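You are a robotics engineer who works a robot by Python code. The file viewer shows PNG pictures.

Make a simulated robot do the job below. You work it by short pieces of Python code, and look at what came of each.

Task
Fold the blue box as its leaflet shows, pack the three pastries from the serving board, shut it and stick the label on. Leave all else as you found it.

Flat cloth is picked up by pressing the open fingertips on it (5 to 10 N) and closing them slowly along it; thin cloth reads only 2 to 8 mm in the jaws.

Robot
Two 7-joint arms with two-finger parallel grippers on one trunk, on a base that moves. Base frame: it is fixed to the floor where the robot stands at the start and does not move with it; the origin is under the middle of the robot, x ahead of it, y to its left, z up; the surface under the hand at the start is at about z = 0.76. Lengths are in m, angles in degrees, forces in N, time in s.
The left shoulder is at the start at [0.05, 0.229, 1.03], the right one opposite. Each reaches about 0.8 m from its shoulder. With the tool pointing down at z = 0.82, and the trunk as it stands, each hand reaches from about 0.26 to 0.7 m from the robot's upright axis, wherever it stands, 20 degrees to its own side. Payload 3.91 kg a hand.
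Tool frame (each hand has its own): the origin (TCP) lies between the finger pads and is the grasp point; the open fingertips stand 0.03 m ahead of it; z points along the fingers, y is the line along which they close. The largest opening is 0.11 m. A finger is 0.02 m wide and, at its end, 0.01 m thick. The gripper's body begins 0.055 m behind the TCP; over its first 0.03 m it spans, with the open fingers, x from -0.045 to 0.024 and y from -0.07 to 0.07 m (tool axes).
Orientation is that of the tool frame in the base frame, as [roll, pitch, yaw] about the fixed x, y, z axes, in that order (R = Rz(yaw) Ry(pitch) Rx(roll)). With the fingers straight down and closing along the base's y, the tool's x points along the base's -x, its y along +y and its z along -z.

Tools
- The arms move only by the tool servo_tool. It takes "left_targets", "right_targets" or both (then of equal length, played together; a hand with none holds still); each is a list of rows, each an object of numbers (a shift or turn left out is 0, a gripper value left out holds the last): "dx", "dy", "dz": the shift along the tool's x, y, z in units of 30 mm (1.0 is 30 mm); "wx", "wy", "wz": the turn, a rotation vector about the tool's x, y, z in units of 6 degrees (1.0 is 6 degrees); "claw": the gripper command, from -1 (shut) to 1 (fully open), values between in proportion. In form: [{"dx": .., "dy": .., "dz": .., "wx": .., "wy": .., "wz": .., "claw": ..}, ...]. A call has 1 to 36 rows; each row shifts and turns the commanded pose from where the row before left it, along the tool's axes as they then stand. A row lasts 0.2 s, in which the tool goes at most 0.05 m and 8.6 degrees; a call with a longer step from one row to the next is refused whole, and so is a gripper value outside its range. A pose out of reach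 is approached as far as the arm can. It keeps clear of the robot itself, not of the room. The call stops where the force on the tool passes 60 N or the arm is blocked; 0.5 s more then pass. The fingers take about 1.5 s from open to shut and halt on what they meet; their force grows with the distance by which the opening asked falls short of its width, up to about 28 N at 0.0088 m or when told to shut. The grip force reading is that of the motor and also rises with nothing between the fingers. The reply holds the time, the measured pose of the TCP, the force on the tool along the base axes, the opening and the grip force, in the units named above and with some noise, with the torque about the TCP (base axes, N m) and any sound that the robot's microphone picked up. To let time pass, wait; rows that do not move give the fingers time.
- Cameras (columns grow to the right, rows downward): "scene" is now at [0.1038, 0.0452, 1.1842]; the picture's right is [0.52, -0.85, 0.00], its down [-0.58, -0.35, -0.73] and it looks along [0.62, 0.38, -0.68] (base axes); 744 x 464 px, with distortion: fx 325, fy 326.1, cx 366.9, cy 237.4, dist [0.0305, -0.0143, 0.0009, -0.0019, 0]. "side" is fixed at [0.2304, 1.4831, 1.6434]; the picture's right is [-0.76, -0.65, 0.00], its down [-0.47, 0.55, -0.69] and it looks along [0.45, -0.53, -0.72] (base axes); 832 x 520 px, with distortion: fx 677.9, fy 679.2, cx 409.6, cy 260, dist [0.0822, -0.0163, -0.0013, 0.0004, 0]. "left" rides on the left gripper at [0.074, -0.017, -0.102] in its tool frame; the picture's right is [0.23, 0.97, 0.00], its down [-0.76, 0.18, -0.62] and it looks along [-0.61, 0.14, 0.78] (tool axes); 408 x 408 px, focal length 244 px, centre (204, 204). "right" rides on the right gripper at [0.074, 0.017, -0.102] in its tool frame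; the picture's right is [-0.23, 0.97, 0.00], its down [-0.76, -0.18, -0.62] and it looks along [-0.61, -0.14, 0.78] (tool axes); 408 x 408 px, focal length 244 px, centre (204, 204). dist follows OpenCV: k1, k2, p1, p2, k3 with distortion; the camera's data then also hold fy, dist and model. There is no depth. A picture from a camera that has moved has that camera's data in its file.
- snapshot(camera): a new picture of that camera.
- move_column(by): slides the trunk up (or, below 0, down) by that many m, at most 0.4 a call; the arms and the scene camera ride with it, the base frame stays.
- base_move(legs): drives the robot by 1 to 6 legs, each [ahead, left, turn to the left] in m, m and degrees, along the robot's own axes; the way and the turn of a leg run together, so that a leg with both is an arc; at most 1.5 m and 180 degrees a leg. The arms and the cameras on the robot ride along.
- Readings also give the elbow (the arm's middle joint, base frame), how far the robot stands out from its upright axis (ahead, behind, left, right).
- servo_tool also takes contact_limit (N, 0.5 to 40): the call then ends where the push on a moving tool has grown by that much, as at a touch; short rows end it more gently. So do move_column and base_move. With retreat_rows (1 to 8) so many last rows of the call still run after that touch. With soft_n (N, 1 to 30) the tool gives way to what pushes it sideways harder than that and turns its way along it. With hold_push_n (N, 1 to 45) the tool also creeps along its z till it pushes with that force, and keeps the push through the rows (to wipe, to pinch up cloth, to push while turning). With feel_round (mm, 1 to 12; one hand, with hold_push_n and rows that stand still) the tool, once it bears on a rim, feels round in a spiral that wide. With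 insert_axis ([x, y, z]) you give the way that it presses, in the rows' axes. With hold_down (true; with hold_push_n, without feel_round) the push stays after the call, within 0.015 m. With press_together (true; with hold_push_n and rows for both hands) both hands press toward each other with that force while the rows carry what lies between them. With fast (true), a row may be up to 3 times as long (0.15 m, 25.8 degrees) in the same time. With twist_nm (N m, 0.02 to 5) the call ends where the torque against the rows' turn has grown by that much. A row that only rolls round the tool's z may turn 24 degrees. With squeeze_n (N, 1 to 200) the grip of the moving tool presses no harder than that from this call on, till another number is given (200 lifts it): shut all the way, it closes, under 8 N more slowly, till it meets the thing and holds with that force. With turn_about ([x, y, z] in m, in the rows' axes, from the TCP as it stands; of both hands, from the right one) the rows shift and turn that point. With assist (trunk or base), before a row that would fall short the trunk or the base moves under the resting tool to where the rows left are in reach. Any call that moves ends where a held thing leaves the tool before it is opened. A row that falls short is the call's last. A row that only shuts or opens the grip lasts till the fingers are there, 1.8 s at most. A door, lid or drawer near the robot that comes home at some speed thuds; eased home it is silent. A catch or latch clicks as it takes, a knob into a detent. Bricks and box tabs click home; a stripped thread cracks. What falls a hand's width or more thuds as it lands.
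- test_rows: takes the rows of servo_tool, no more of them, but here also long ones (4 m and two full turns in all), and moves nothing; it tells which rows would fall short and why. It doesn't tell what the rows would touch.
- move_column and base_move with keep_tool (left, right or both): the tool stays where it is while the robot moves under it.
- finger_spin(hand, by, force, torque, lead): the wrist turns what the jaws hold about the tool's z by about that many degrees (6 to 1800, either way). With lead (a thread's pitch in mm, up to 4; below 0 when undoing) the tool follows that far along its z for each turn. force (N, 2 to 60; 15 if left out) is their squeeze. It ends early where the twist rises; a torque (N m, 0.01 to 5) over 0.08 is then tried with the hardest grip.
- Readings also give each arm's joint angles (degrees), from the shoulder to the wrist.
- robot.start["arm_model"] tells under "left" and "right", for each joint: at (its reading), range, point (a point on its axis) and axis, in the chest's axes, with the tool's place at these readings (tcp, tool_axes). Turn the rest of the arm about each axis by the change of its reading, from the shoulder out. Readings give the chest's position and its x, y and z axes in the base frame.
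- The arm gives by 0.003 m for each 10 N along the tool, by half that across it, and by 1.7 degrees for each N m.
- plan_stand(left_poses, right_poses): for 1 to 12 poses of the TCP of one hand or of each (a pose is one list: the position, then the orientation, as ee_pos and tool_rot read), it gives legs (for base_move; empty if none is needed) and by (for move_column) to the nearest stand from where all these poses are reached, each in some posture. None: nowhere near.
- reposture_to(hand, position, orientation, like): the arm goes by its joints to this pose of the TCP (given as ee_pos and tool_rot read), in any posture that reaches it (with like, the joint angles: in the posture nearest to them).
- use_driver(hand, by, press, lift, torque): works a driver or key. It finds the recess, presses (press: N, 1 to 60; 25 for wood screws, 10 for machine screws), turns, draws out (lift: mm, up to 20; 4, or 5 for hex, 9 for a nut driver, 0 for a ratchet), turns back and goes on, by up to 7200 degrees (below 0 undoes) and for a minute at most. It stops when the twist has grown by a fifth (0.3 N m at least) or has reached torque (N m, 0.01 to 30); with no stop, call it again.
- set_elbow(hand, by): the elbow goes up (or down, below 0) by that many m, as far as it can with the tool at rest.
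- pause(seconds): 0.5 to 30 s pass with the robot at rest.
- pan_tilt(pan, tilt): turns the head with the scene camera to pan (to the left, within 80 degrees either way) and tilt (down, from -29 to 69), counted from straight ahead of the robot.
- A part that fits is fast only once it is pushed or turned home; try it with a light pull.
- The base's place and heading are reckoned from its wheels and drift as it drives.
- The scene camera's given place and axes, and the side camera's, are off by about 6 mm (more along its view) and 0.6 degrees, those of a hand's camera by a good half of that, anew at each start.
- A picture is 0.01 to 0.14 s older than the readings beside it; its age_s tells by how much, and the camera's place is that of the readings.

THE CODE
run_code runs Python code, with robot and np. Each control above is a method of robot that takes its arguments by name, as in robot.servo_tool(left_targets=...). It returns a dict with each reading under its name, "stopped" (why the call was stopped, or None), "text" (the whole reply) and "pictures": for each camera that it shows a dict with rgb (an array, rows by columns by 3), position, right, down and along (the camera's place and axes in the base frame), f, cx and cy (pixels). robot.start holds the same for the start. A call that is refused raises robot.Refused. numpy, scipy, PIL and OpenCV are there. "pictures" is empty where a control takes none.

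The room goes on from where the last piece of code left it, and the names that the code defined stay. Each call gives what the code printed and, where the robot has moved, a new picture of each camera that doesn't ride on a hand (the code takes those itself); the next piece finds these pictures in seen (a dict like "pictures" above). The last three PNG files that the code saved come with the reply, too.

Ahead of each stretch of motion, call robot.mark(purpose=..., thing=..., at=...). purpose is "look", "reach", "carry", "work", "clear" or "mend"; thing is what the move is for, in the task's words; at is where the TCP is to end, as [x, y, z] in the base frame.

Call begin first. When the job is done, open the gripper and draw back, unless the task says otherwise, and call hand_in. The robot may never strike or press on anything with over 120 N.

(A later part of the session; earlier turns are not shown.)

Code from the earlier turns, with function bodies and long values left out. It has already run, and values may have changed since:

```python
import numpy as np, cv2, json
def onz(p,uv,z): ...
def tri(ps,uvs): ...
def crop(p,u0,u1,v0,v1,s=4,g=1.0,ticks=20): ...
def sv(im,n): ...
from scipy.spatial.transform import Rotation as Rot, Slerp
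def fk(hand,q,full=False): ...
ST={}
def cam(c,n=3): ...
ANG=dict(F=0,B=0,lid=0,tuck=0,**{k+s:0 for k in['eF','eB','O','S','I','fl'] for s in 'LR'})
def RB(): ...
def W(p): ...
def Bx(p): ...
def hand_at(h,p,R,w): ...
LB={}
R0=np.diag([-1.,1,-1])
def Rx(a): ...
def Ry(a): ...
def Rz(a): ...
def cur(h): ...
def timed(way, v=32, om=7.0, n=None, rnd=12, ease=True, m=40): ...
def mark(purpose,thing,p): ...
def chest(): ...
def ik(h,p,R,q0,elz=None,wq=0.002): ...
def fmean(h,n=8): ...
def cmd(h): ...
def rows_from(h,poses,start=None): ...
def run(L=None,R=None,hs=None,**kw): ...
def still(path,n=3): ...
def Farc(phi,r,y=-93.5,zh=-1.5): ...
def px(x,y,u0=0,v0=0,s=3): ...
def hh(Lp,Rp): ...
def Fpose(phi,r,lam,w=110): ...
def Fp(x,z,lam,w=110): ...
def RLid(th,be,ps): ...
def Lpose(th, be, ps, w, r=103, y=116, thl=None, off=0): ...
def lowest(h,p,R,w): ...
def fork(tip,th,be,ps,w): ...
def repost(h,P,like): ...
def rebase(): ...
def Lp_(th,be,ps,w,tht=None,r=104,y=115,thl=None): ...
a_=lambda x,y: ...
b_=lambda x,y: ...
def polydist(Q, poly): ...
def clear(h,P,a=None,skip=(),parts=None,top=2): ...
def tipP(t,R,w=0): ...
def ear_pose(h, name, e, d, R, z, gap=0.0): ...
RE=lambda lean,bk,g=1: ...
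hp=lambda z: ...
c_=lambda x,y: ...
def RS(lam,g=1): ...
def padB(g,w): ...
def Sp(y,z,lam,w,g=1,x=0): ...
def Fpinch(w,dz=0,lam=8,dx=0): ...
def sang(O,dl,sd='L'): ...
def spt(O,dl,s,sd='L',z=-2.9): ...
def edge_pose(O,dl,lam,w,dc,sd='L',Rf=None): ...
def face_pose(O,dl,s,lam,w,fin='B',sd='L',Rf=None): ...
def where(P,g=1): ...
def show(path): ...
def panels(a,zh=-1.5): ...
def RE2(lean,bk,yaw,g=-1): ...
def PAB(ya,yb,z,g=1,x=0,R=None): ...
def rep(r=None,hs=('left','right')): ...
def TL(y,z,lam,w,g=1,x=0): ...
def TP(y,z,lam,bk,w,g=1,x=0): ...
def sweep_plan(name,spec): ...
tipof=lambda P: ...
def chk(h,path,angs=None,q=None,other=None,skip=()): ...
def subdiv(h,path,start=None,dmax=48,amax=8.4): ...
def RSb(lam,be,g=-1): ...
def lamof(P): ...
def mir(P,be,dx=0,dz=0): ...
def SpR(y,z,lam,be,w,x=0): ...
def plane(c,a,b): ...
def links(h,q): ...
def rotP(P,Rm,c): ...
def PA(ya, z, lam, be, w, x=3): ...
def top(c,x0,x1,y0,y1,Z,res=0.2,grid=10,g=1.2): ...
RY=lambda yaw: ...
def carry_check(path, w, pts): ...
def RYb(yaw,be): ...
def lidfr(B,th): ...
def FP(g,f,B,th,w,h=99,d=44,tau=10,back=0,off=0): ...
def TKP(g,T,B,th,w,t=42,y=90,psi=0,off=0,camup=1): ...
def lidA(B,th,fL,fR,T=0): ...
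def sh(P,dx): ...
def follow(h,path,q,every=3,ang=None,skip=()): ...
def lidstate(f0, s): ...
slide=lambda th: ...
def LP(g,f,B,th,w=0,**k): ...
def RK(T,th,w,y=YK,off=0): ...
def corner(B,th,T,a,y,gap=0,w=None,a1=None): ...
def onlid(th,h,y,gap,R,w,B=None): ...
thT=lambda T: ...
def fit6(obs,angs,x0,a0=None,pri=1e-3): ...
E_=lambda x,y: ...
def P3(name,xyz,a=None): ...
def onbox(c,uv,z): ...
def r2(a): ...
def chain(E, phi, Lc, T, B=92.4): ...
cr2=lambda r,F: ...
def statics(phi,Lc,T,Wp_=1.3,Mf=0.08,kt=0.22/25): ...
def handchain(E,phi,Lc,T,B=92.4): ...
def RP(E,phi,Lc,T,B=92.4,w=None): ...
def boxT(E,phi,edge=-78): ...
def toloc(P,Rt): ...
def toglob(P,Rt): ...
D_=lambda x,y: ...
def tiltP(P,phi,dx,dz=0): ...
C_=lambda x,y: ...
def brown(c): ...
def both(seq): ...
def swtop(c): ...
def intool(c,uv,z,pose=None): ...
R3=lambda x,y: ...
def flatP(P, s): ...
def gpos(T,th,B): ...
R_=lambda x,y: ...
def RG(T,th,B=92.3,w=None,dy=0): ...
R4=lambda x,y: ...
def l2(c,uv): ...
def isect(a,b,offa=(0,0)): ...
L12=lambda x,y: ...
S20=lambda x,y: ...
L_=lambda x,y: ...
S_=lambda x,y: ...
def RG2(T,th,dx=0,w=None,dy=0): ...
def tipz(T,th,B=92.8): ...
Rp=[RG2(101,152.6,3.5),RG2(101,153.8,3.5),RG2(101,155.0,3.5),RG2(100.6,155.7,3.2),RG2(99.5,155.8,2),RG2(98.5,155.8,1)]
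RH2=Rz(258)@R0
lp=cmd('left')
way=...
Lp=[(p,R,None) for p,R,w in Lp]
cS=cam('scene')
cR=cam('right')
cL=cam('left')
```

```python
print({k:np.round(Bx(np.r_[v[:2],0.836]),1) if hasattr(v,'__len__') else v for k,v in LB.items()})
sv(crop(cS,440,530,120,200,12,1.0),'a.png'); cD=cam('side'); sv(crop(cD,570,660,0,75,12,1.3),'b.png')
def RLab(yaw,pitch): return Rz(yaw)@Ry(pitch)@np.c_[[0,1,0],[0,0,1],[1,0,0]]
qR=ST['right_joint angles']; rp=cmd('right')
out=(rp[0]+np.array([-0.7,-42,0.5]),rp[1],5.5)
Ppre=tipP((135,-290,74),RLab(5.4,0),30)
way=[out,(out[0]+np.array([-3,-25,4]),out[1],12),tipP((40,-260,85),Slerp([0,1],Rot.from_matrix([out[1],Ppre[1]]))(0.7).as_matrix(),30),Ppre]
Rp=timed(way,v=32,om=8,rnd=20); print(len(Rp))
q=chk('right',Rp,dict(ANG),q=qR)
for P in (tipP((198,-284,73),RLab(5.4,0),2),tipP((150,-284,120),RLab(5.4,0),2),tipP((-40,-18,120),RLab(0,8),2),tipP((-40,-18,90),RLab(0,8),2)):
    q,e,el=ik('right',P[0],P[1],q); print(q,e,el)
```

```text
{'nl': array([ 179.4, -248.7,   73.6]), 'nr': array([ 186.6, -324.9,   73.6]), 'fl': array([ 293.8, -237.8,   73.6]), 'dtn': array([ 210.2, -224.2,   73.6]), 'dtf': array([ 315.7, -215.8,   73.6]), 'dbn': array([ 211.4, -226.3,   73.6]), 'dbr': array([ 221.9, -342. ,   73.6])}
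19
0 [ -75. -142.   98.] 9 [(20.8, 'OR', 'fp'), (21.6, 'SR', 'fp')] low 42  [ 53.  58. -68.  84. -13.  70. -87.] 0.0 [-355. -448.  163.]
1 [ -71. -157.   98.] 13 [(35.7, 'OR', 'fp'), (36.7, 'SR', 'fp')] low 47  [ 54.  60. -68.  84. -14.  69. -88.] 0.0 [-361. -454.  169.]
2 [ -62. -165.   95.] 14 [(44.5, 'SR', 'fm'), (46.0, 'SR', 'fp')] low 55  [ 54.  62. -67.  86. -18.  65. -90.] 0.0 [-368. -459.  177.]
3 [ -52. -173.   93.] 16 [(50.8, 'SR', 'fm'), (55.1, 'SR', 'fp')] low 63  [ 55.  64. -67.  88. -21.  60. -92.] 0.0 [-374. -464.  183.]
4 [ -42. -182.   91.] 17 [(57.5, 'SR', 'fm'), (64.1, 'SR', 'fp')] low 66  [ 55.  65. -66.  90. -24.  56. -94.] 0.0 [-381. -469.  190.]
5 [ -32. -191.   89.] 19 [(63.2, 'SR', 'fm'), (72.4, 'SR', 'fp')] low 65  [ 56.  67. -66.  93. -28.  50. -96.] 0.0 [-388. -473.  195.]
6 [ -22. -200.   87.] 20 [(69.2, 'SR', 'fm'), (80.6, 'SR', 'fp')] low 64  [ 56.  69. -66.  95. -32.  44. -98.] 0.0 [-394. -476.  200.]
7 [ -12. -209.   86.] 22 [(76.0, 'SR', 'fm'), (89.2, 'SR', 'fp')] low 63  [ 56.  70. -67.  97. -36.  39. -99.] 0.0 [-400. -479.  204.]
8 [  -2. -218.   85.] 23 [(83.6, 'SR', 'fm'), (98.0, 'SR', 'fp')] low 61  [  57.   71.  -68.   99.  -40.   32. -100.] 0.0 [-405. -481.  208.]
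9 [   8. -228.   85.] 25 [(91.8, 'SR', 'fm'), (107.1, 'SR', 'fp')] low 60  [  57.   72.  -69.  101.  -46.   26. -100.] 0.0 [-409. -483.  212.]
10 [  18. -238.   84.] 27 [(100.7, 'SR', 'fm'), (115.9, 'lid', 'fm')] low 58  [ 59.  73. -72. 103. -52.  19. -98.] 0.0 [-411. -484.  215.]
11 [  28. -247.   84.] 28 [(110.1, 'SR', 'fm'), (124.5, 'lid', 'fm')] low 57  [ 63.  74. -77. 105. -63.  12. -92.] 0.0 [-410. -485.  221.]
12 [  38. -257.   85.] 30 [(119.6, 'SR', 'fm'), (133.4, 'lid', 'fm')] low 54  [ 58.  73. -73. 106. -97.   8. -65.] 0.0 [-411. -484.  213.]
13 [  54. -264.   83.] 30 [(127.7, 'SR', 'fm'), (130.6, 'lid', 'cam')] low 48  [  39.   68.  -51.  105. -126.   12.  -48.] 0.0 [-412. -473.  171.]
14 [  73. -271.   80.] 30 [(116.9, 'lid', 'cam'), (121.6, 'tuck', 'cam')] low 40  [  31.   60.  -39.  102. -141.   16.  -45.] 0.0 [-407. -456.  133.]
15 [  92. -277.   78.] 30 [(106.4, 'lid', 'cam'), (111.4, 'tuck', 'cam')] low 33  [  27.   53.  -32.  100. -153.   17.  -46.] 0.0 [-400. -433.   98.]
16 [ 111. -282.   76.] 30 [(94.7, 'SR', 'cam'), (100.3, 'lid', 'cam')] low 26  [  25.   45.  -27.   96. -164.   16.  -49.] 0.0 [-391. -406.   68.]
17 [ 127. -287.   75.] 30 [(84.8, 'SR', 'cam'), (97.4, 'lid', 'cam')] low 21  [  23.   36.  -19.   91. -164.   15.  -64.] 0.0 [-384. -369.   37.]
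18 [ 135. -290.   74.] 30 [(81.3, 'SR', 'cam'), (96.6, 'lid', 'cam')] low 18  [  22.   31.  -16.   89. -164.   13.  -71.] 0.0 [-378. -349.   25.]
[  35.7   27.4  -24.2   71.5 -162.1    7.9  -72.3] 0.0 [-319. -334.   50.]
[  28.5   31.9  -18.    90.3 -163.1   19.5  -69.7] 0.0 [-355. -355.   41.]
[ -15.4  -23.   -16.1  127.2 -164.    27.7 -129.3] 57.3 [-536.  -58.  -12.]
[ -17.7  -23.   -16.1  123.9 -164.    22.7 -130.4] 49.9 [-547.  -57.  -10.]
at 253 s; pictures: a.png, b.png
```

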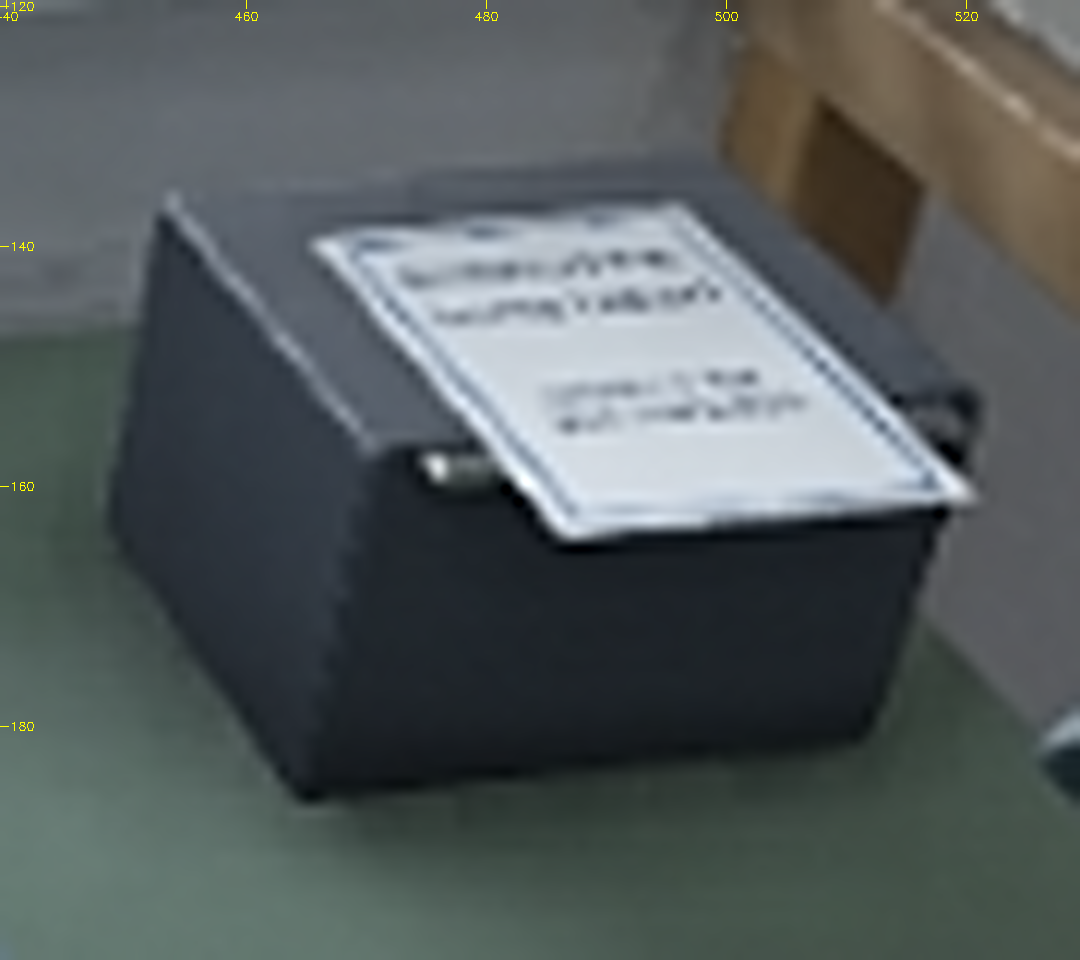

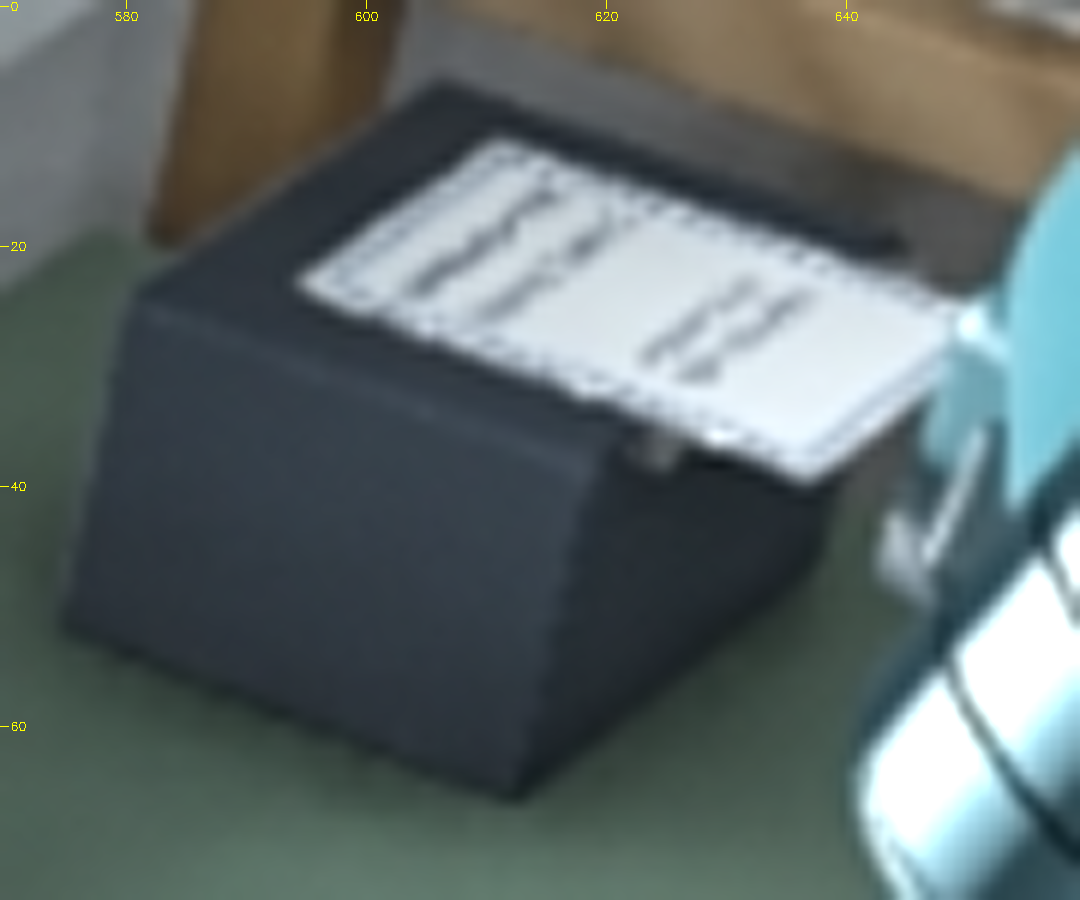

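```python
A_=lambda x,y:px(x,y,440,120,12); B_=lambda x,y:px(x,y,570,0,12)
LC={}
for nm,a,b in(('nl',(562,543),(808,485)),('fl',(310,242),(297,285)),('fr',(682,203),(502,135)),('dtl',(372,445),(603,462)),('dbl',(305,803),(517,800)),('dbr',(868,742),(825,560))):
    X,e=tri([cS,cD],[[A_(*a)],[B_(*b)]]); LC[nm]=Bx(X); print(nm,np.round(LC[nm],1),np.round(np.array(e)*1000,1))
for nm,a in(('nl',(562,543)),('nr',(975,497)),('fl',(310,242)),('fr',(682,203))):
    print(nm,np.round(Bx(onz(cS,[A_(*a)],0.836)[0]),1))
for uv in((503,118),(560,160),(620,205),(700,268),(735,297)):
    print(uv,np.round(onz(cS,[uv],0.84)[0],3),np.round(Bx(onz(cS,[uv],0.84)[0])))
def RLab(yaw,pitch): return Rz(yaw)@Ry(pitch)@np.c_[[0,-1,0],[0,0,-1],[1,0,0]]
Ppre=tipP((135,-274,74),RLab(5.4,0),30)
way=[out,(out[0]+np.array([-3,-25,4]),out[1],12),tipP((40,-245,90),Slerp([0,1],Rot.from_matrix([out[1],Ppre[1]]))(0.7).as_matrix(),30),Ppre]
Rp=timed(way,v=32,om=8,rnd=20); print(len(Rp))
q=chk('right',Rp,dict(ANG),q=qR)
pl=[tipP((198,-268,73),RLab(5.4,0),2),tipP((150,-268,120),RLab(5.4,0),2),tipP((50,-200,130),RLab(3,3),2),tipP((-20,-100,130),RLab(1,6),2),tipP((-40,0,120),RLab(0,8),2),tipP((-40,0,90),RLab(0,8),2)]
for P in pl:
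    q,e,el=ik('right',P[0],P[1],q); H=hand_at('right',*P); print(q,e,el,'min world y',{k:round(float(W(v)[:,1].min()),3) for k,v in H.items() if k in('cam','body','wrist')})
sv(crop(cS,440,744,80,340,4,1.2),'a.png')
```

```text
nl [ 180.5 -250.2   71.4] [0.1 0.1]
fl [ 292.8 -238.1   74.1] [0.4 0.4]
fr [ 300.2 -314.1   75.6] [0.5 0.5]
dtl [ 210.2 -224.7   74.8] [0.5 0.5]
dbl [ 212.6 -229.    -1.2] [0.7 0.7]
dbr [ 220.2 -341.7    2.8] [1.4 1.4]
nl [ 176.9 -248.5   73.6]
nr [ 186.5 -325.3   73.6]
fl [ 293.  -238.1   73.6]
fr [ 303.3 -315.6   73.6]
(503, 118) [ 0.981 -0.12   0.84 ] [ 397. -366.   78.]
(560, 160) [ 0.757 -0.13   0.84 ] [ 177. -403.   78.]
(620, 205) [ 0.598 -0.135  0.84 ] [  19. -427.   78.]
(700, 268) [ 0.449 -0.134  0.84 ] [-129. -445.   78.]
(735, 297) [ 0.399 -0.133  0.84 ] [-179. -450.   78.]
16
0 [ -75. -142.   98.] 9 [(21.1, 'OR', 'fp'), (21.9, 'SR', 'fp')] low 42  [ 53.  58. -68.  84. -13.  70. -87.] 0.0 [-355. -448.  163.]
1 [ -70. -157.   99.] 13 [(35.6, 'OR', 'fp'), (36.6, 'SR', 'fp')] low 38  [ 52.  59. -67.  83. -11.  70. -86.] 0.0 [-362. -452.  163.]
2 [ -58. -166.  100.] 15 [(44.9, 'SR', 'fp'), (45.1, 'OR', 'fm')] low 29  [ 49.  60. -66.  83.  -6.  66. -86.] 0.0 [-369. -454.  159.]
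3 [ -46. -174.  100.] 17 [(52.4, 'SR', 'fm'), (52.7, 'SR', 'fp')] low 19  [ 46.  60. -65.  84.  -0.  63. -85.] 0.0 [-377. -455.  155.]
4 [ -33. -183.   99.] 18 [(59.9, 'SR', 'fm'), (61.0, 'SR', 'fp')] low 9  [ 44.  61. -64.  85.   5.  59. -85.] 0.0 [-384. -457.  151.]
5 [ -21. -193.   99.] 20 [(67.7, 'SR', 'fm'), (69.6, 'SR', 'fp')] low 2  [ 41.  61. -62.  86.  10.  54. -85.] 0.0 [-391. -458.  148.]
6 [  -9. -202.   98.] 22 [(75.8, 'SR', 'fm'), (78.5, 'SR', 'fp')] low -4  [ 38.  62. -60.  88.  16.  49. -86.] 0.0 [-398. -458.  144.]
7 [   3. -212.   96.] 24 [(84.4, 'SR', 'fm'), (87.8, 'SR', 'fp')] low -7  [ 35.  62. -58.  90.  22.  44. -86.] 0.0 [-404. -458.  139.]
8 [  15. -222.   95.] 26 [(93.4, 'SR', 'fm'), (97.2, 'SR', 'fp')] low -9  [ 32.  62. -54.  91.  29.  38. -88.] 0.0 [-410. -457.  134.]
9 [  27. -233.   93.] 28 [(102.8, 'SR', 'fm'), (106.9, 'SR', 'fp')] low -8  [ 28.  61. -50.  94.  36.  32. -91.] 0.0 [-416. -455.  126.]
10 [  39. -243.   90.] 30 [(112.2, 'SR', 'fm'), (116.3, 'SR', 'fp')] low -5  [ 24.  59. -44.  95.  42.  26. -95.] 0.0 [-421. -450.  114.]
11 [  60. -251.   87.] 30 [(119.7, 'SR', 'fm'), (120.2, 'SR', 'body')] low -1  [ 21.  54. -37.  95.  48.  17. -99.] 0.0 [-419. -435.   92.]
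12 [  83. -258.   83.] 30 [(119.3, 'SR', 'body'), (126.5, 'SR', 'fm')] low 5  [  18.   45.  -27.   94.   49.    6. -102.] 0.0 [-414. -406.   58.]
13 [ 106. -265.   80.] 30 [(118.2, 'SR', 'body'), (126.6, 'base', 'body')] low 11  [  17.   34.  -16.   93.   44.   -6. -103.] 0.0 [-403. -361.   23.]
14 [ 125. -271.   76.] 30 [(117.1, 'SR', 'body'), (123.0, 'base', 'body')] low 15  [  19.   24.   -9.   91.   36.  -14. -101.] 0.0 [-386. -319.    4.]
15 [ 135. -274.   74.] 30 [(116.5, 'SR', 'body'), (121.4, 'base', 'body')] low 18  [  20.   20.   -6.   90.   32.  -18. -100.] 0.0 [-375. -298.   -1.]
[  32.8   19.1  -13.5   72.7   35.9  -12.1 -101.9] 0.0 [-318. -295.   29.] min world y {'body': -0.02, 'wrist': -0.04, 'cam': -0.096}
[ 25.7  18.2  -5.   91.3  28.5 -25.5 -97.1] 0.0 [-348. -291.    9.] min world y {'body': -0.014, 'wrist': -0.034, 'cam': -0.09}
[ 10.5   4.4  -2.1 119.3   8.5 -42.6 -91.8] 0.0 [-413. -215.  -34.] min world y {'body': 0.069, 'wrist': 0.054, 'cam': -0.004}
[ -1.9 -13.4 -16.4 131.8 -17.1 -48.3 -90.8] 0.0 [-473. -111.  -35.] min world y {'body': 0.18, 'wrist': 0.169, 'cam': 0.109}
[ -8.3 -23.  -33.5 124.8 -44.4 -45.7 -78.4] 0.0 [-503.  -55.  -15.] min world y {'body': 0.282, 'wrist': 0.273, 'cam': 0.214}
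[-11.1 -21.3 -32.1 122.1 -45.8 -40.2 -74.5] 0.0 [-518.  -63.  -17.] min world y {'body': 0.282, 'wrist': 0.273, 'cam': 0.214}
at 253 s; pictures: a.png
```

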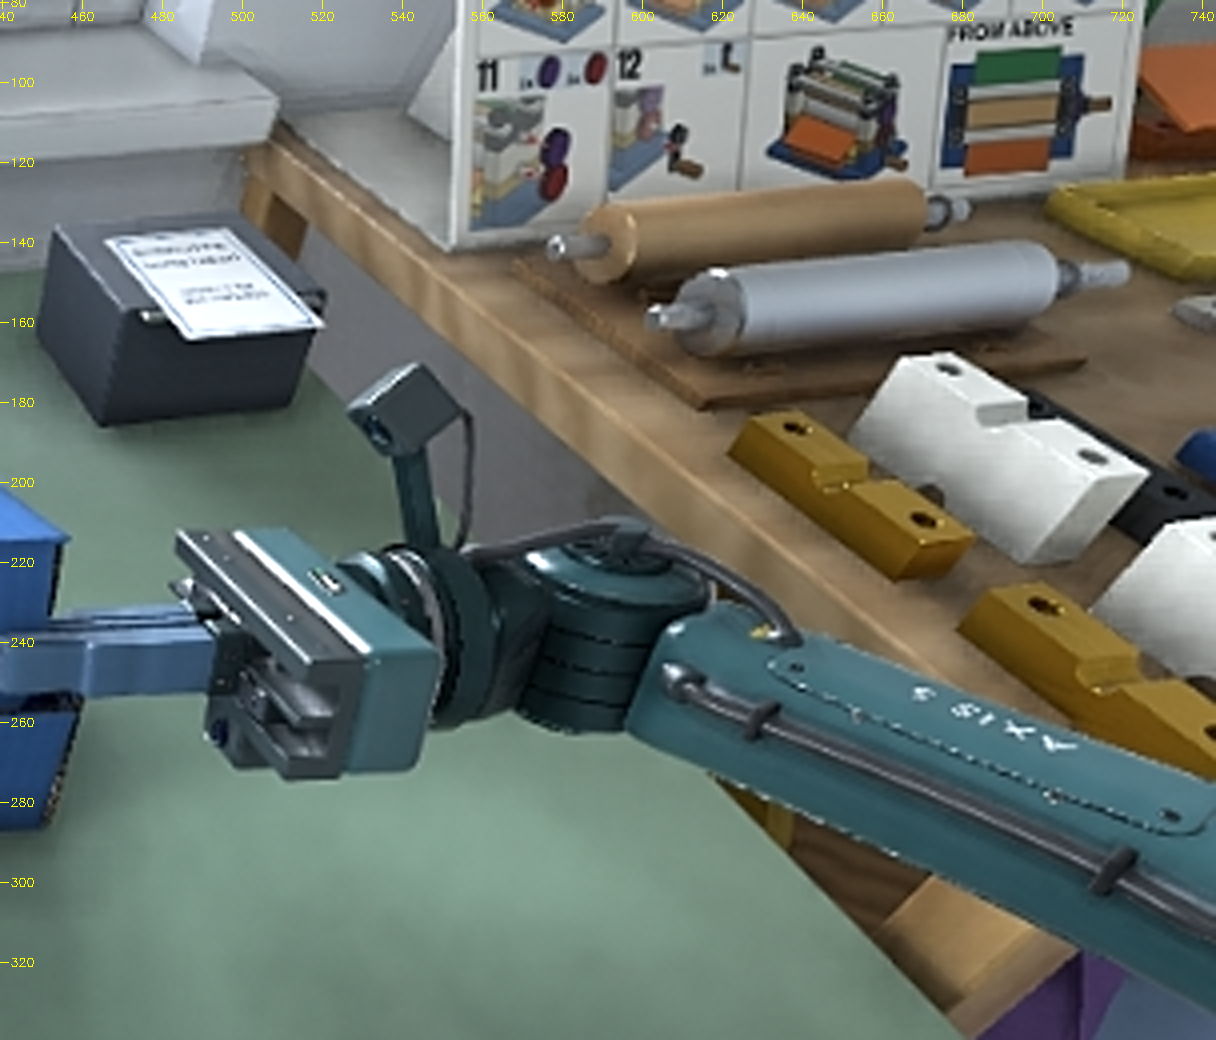

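```python
def fkb(h,q):
    c,C=chest(); P,T,pts,_=fk(h,np.array(q,float),True); return Bx(c+C@P),RB().T@C@T,[Bx(c+C@p) for p in pts]
Ppre=tipP((140,-278,72),RLab(5.4,0),30)
q0=ik('right',out[0],out[1],qR)[0]
for elz in(100,140,170):
    qs,e,el=ik('right',Ppre[0],Ppre[1],[45,50,-50,90,20,-30,-60],elz=elz); print(elz,qs,e,el)
qs=ik('right',Ppre[0],Ppre[1],[45,50,-50,90,20,-30,-60],elz=150)[0]
n=17; u=np.arange(1,n+1)/n; S=0.5*u+0.5*u*u*(3-2*u)
J=[q0+(qs-q0)*s for s in S]; Rp=[(fkb('right',q)[0],fkb('right',q)[1],5.5+(30-5.5)*min(1,2*s)) for q,s in zip(J,S)]
Rp[-1]=Ppre
prev=out
for P in Rp: print(round(np.linalg.norm(P[0]-prev[0])),round(np.degrees(Rot.from_matrix(prev[1].T@P[1]).magnitude()),1),end='; '); prev=P
print(); q=chk('right',Rp,dict(ANG),q=q0)
print([round(min(float(W(v)[:,1].min()) for v in hand_at('right',*P).values()),3) for P in Rp])
t=robot.test_rows(right_targets=rows_from('right',[out]+Rp)); print(t['text'][:900])
```

```text
100 [ 38.1  47.3 -49.6  88.2 -40.9 -20.7   9.3] 0.0 [-355. -414.  100.]
140 [ 50.1  52.  -68.5  88.2 -46.8 -27.2  26. ] 0.0 [-341. -430.  140.]
170 [ 60.7  53.6 -83.8  88.2 -48.  -32.2  35.2] 0.0 [-328. -436.  170.]
11 4.8; 14 6.1; 16 7.1; 18 7.8; 19 8.4; 20 8.8; 20 9.0; 20 9.1; 19 9.0; 18 8.9; 17 8.6; 16 8.2; 15 7.7; 14 7.1; 12 6.3; 11 5.4; 9 4.4; 
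0 [ -63. -127.   88.] 7 [(4.7, 'OR', 'fp'), (5.8, 'SR', 'fp')] low 33  [ 54.  56. -69.  85. -14.  64. -83.] 0.0 [-349. -445.  161.]
1 [ -49. -126.   79.] 9 [(1.8, 'OR', 'fm'), (3.0, 'SR', 'fm')] low 26  [ 55.  56. -71.  85. -15.  60. -78.] 0.0 [-348. -445.  163.]
2 [ -34. -127.   69.] 12 [(0.6, 'OR', 'fm'), (2.0, 'SR', 'fm')] low 18  [ 56.  56. -72.  85. -16.  55. -73.] 0.0 [-346. -445.  165.]
3 [ -16. -129.   59.] 15 [(1.0, 'OR', 'fm'), (2.7, 'SR', 'fm')] low 10  [ 57.  56. -74.  86. -16.  49. -68.] 0.0 [-344. -444.  167.]
4 [   3. -134.   48.] 18 [(3.1, 'OR', 'fm'), (6.5, 'eFR', 'fm')] low 3  [ 58.  56. -76.  86. -16.  42. -62.] 0.0 [-342. -444.  170.]
5 [  23. -141.   39.] 21 [(7.3, 'OR', 'fm'), (10.6, 'eBR', 'fm')] low -3  [ 59.  56. -79.  86. -16.  36. -55.] 0.0 [-340. -444.  173.]
6 [  42. -150.   31.] 25 [(13.9, 'OR', 'fm'), (17.2, 'eBR', 'fm')] low -8  [ 60.  56. -81.  86. -15.  28. -50.] 0.0 [-338. -444.  175.]
7 [  61. -162.   26.] 28 [(23.0, 'OR', 'fm'), (26.3, 'eBR', 'fm')] low -11  [ 61.  56. -82.  86. -13.  21. -45.] 0.0 [-336. -443.  176.]
8 [  79. -176.   24.] 30 [(35.0, 'OR', 'fm'), (38.3, 'eBR', 'fm')] low -12  [ 61.  56. -82.  87. -11.  14. -41.] 0.0 [-335. -442.  175.]
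9 [  95. -191.   24.] 30 [(54.9, 'B', 'fm'), (61.3, 'SR', 'fm')] low -13  [ 59.  55. -80.  87.  -8.   8. -39.] 0.0 [-336. -440.  169.]
10 [ 108. -206.   27.] 30 [(74.5, 'B', 'fm'), (76.3, 'SR', 'body')] low -12  [ 55.  54. -74.  87.  -6.   2. -38.] 0.0 [-339. -437.  157.]
11 [ 119. -222.   33.] 30 [(83.2, 'SR', 'body'), (93.9, 'SR', 'fm')] low -10  [ 49.  53. -66.  87.  -6.  -4. -36.] 0.0 [-345. -433.  140.]
12 [ 127. -236.   40.] 30 [(91.6, 'SR', 'body'), (102.8, 'lid', 'body')] low -6  [ 43.  50. -57.  88.  -7.  -8. -34.] 0.0 [-351. -425.  120.]
13 [ 133. -249.   48.] 30 [(101.0, 'SR', 'body'), (110.8, 'lid', 'body')] low -1  [ 38.  48. -48.  88. -10. -11. -32.] 0.0 [-357. -415.  100.]
14 [ 137. -261.   57.] 30 [(109.9, 'SR', 'body'), (118.7, 'B', 'body')] low 5  [ 33.  44. -41.  88. -13. -13. -30.] 0.0 [-362. -403.   81.]
15 [ 139. -271.   65.] 30 [(116.3, 'SR', 'body'), (122.8, 'base', 'body')] low 11  [ 30.  41. -34.  88. -16. -14. -28.] 0.0 [-366. -390.   65.]
16 [ 140. -278.   72.] 30 [(120.5, 'SR', 'body'), (124.8, 'base', 'body')] low 16  [ 28.  38. -30.  88. -18. -14. -27.] 0.0 [-368. -378.   52.]
[-0.087, -0.085, -0.082, -0.08, -0.078, -0.075, -0.071, -0.068, -0.066, -0.063, -0.074, -0.082, -0.087, -0.092, -0.095, -0.097, -0.099]
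every row is in reach
at 253 s; pictures: scene, side
```

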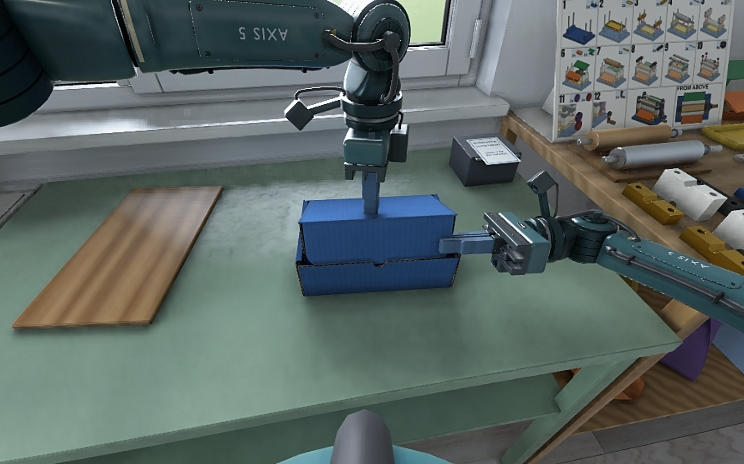

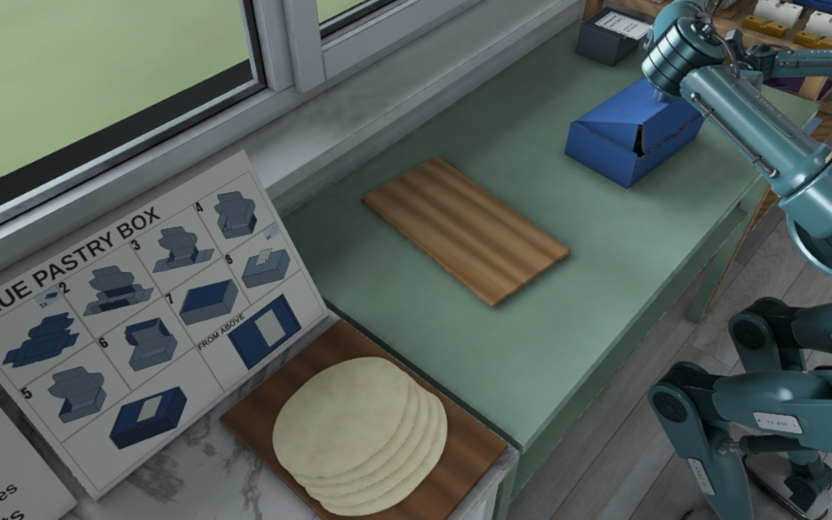

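```python
Rb=np.c_[[0,-1,0],[0,0,-1],[1,0,0.]]
def WP(wr,yaw,pitch,roll,w):
    R=Rz(yaw)@Ry(pitch)@Rx(roll)@Rb; return (np.array(wr,float)+190*R[:,2],R,w)
e=Rot.from_matrix(out[1]@Rb.T).as_euler('ZYX',degrees=True); w0=out[0]-190*out[1][:,2]; print(e,w0)
Ppre=tipP((140,-278,80),RLab(5.4,2),30); w1=Ppre[0]-190*Ppre[1][:,2]; print(w1)
from scipy.interpolate import PchipInterpolator as PC
K=np.array([[*w0,*e,5.5],[w0[0]-1,w0[1]-6,122,80,1,e[2]+6,12],[-68,-338,150,50,7,-42,26],[-72,-312,148,22,7,-15,30],[-77,-302,120,9,4,-3,30],[*w1,5.4,2,0,30]])
tt=np.array([0,2.2,6.2,10,12.6,15.]); f=PC(tt,K)
n=17; u=np.arange(1,n+1)/n; S=(0.6*u+0.4*u*u*(3-2*u))*15
Rp=[WP(k[:3],k[3],k[4],k[5],k[6]) for k in f(S)]
prev=out
for P in Rp: print(round(np.linalg.norm(P[0]-prev[0])),round(np.degrees(Rot.from_matrix(prev[1].T@P[1]).magnitude()),1),end='; '); prev=P
print(); q=chk('right',Rp,dict(ANG),q=q0)
print([round(min(float(W(v)[:,1].min()) for v in hand_at('right',*P).values()),3) for P in Rp])
```

```text
[ 89.992   -0.2035 -74.3001] [ -73.1383 -348.5784   94.6238]
[ -78.8902 -298.6912   87.6779]
11 2.5; 13 3.6; 15 4.9; 19 6.8; 24 9.5; 27 11.4; 26 11.9; 23 11.6; 21 12.2; 19 11.6; 16 9.7; 15 8.6; 14 6.8; 10 3.6; 9 2.3; 8 1.4; 7 0.6; 
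0 [ -65. -131.  103.] 7 [(16.4, 'SR', 'fp'), (16.7, 'OR', 'fp')] low 47  [ 54.  57. -68.  86. -13.  66. -85.] 0.0 [-352. -447.  164.]
1 [ -54. -134.  111.] 9 [(22.8, 'flR', 'fm'), (23.5, 'flR', 'fp')] low 54  [ 55.  58. -68.  86. -13.  62. -82.] 0.0 [-353. -450.  168.]
2 [ -38. -138.  117.] 12 [(23.4, 'flR', 'fm'), (25.4, 'lid', 'fm')] low 61  [ 56.  59. -68.  87. -12.  58. -78.] 0.0 [-354. -451.  172.]
3 [ -18. -141.  122.] 15 [(24.6, 'flR', 'fm'), (26.3, 'lid', 'fm')] low 65  [ 57.  59. -69.  88. -12.  52. -74.] 0.0 [-353. -453.  177.]
4 [   9. -146.  124.] 19 [(28.5, 'flR', 'fm'), (29.4, 'lid', 'fm')] low 68  [ 60.  59. -71.  88. -12.  44. -66.] 0.0 [-351. -453.  183.]
5 [  39. -155.  124.] 22 [(41.0, 'flR', 'fm'), (41.2, 'lid', 'fm')] low 70  [ 63.  59. -74.  89. -13.  35. -57.] 0.0 [-347. -453.  190.]
6 [  66. -167.  123.] 25 [(57.0, 'SR', 'fp'), (58.0, 'lid', 'fm')] low 71  [ 66.  59. -77.  90. -11.  26. -48.] 0.0 [-343. -453.  197.]
7 [  89. -181.  123.] 27 [(69.3, 'SR', 'fp'), (73.1, 'B', 'fp')] low 72  [ 66.  59. -78.  90.  -8.  17. -43.] 0.0 [-340. -452.  198.]
8 [ 108. -198.  123.] 29 [(86.8, 'SR', 'fp'), (89.8, 'B', 'fm')] low 73  [ 66.  58. -78.  91.  -4.   7. -38.] 0.0 [-339. -451.  196.]
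9 [ 122. -215.  122.] 30 [(105.0, 'SR', 'fp'), (107.8, 'lid', 'body')] low 72  [ 63.  57. -74.  92.  -0.  -2. -34.] 0.0 [-339. -448.  188.]
10 [ 131. -232.  121.] 30 [(111.9, 'SR', 'body'), (116.2, 'lid', 'body')] low 72  [ 59.  56. -69.  93.   0.  -9. -31.] 0.0 [-340. -445.  176.]
11 [ 137. -249.  117.] 30 [(114.8, 'SR', 'body'), (122.5, 'lid', 'body')] low 67  [ 52.  54. -61.  93.  -3. -15. -26.] 0.0 [-344. -439.  155.]
12 [ 139. -262.  109.] 30 [(117.1, 'SR', 'body'), (125.8, 'B', 'body')] low 59  [ 46.  52. -53.  93.  -8. -18. -22.] 0.0 [-349. -430.  132.]
13 [ 140. -270.  102.] 30 [(118.4, 'SR', 'body'), (126.5, 'B', 'body')] low 51  [ 41.  50. -48.  92. -12. -20. -19.] 0.0 [-352. -423.  115.]
14 [ 140. -274.   94.] 30 [(119.5, 'SR', 'body'), (127.1, 'B', 'body')] low 42  [ 38.  48. -45.  92. -16. -20. -17.] 0.0 [-356. -416.  102.]
15 [ 140. -277.   87.] 30 [(120.3, 'SR', 'body'), (127.6, 'B', 'body')] low 34  [ 36.  46. -42.  91. -18. -20. -16.] 0.0 [-358. -409.   91.]
16 [ 140. -278.   80.] 30 [(120.5, 'SR', 'body'), (127.7, 'B', 'body')] low 27  [ 34.  44. -40.  90. -21. -19. -16.] 0.0 [-361. -404.   83.]
[-0.092, -0.094, -0.095, -0.094, -0.092, -0.088, -0.083, -0.078, -0.073, -0.082, -0.088, -0.093, -0.097, -0.098, -0.098, -0.099, -0.099]
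at 253 s; pictures: none, as the robot has not moved
```

```python
rp=cmd('right')
Rp=[(rp[0],rp[1],6.0)]+[(rp[0]+np.array(d),rp[1],None) for d in((-0.8,-4,0.3),(-0.8,-14,0.5),(-0.8,-28,0.5),(-0.8,-42,1.5))]
mark('clear','tuck flap of the lid',Rp[-1][0])
r=run(R=Rp,hs=('left','right'))
cS=cam('scene',2); sv(crop(cS,260,500,130,320,5,1.4),'a.png')
```

```text
right meas-cmd [-0.3 -0.1 -0.2]
stopped: None
left: tcp [-35.    5.8 162.6] rot [   0.2    0.1 -102.2] w 0.0 g 0.3 F [-0.  -1.6  2. ] T [-0.03  0.03  0.02] q [112.3, 8.0, -107.2, 76.2, -65.3, 82.7, 144.8] elb [-166.  273.  379.]
right: tcp [ -73.5 -158.7   96.1] rot [-91.4  74.  178. ] w 5.9 g 0.0 F [-0.5 -1.1 -0.5] T [-0.04 -0.02  0.  ] q [53.1, 56.4, -68.9, 84.9, -13.2, 67.2, -87.2] elb [-353. -445.  164.]
t 254.7 chest z 1.0313
at 255 s; pictures: scene, side, a.png
```

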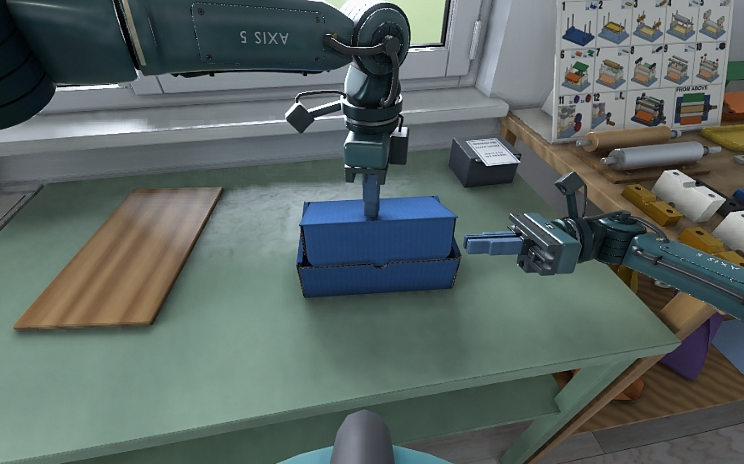

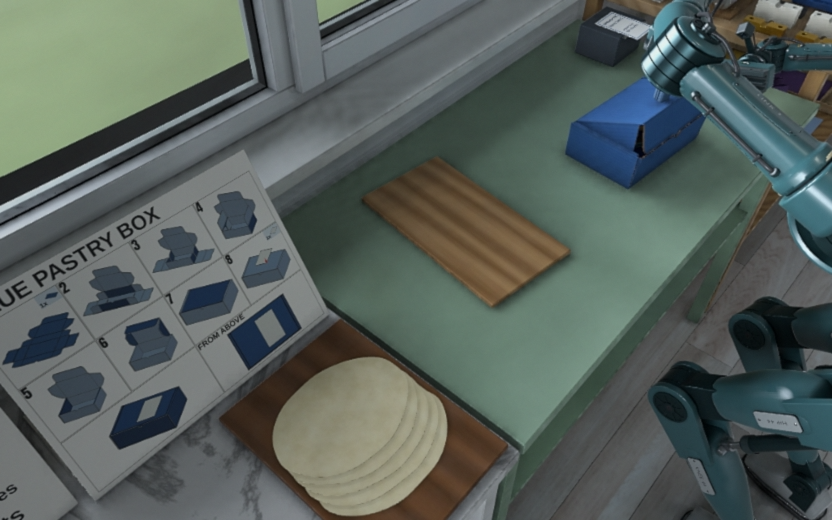

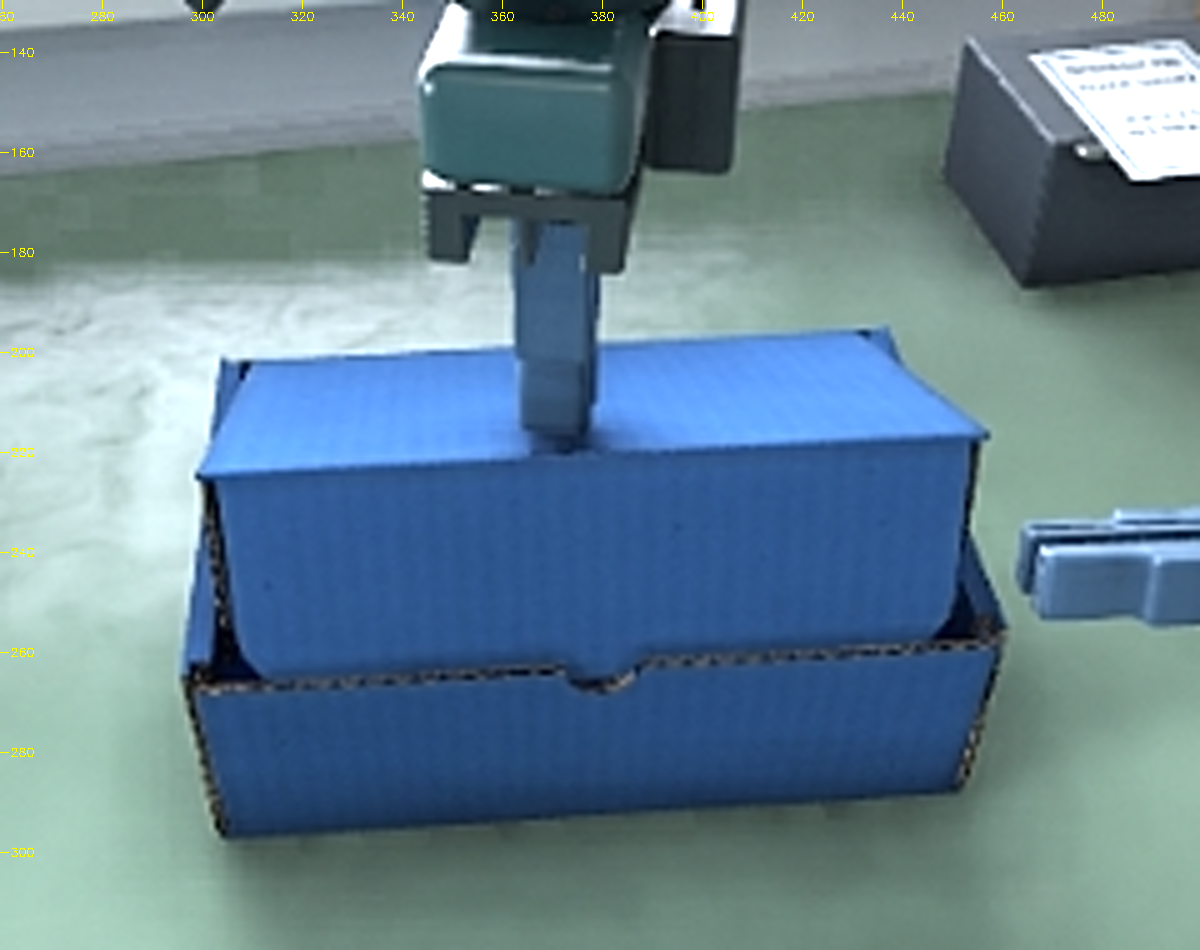

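```python
lp=cmd('left'); t0=tipof((lp[0],lp[1],0)); Hh=np.array([74.5,75.4]); c0=np.array([t0[0]-10,t0[2]])-Hh; rad=np.linalg.norm(c0); a0=np.degrees(np.arctan2(c0[1],-c0[0])); print(t0,rad,a0)
Lp=[]
for a in np.linspace(a0,-0.4,13)[1:]:
    Lp.append(tipP((Hh[0]-rad*np.cos(np.radians(a))+10,t0[1],Hh[1]+rad*np.sin(np.radians(a))),lp[1],None))
print(np.round(tipof((Lp[-1][0],Lp[-1][1],0)),1))
mark('work','lid of the blue box',Lp[-1][0])
r=run(L=still(Lp,2),contact_limit=10)
cS=cam('scene'); cD=cam('side'); cL=cam('left'); cR=cam('right')
sv(crop(cS,270,490,170,320,6,1.4),'a.png'); sv(crop(cD,550,730,50,200,7,1.8),'b.png'); sv(np.hstack([crop(cL,0,408,0,260,2,1.5),crop(cR,0,408,0,260,2,1.8)]),'c.png')
```

```text
[-35.   8. 131.] 131.80140363440748 24.951238536500373
[-47.3   8.   74.5]
left meas-cmd [-0.   0.1  1.2]
stopped: None
left: tcp [-47.3   8.1 105.7] rot [   0.3    0.2 -102.2] w 0.0 g 0.1 F [-0.5 -0.3  2.8] T [ 0.   -0.03  0.03] q [108.2, 8.7, -110.3, 81.6, -69.4, 76.3, 148.9] elb [-161.  278.  360.]
t 257.7 chest z 1.0313
at 258 s; pictures: scene, side, a.png, b.png, c.png
```

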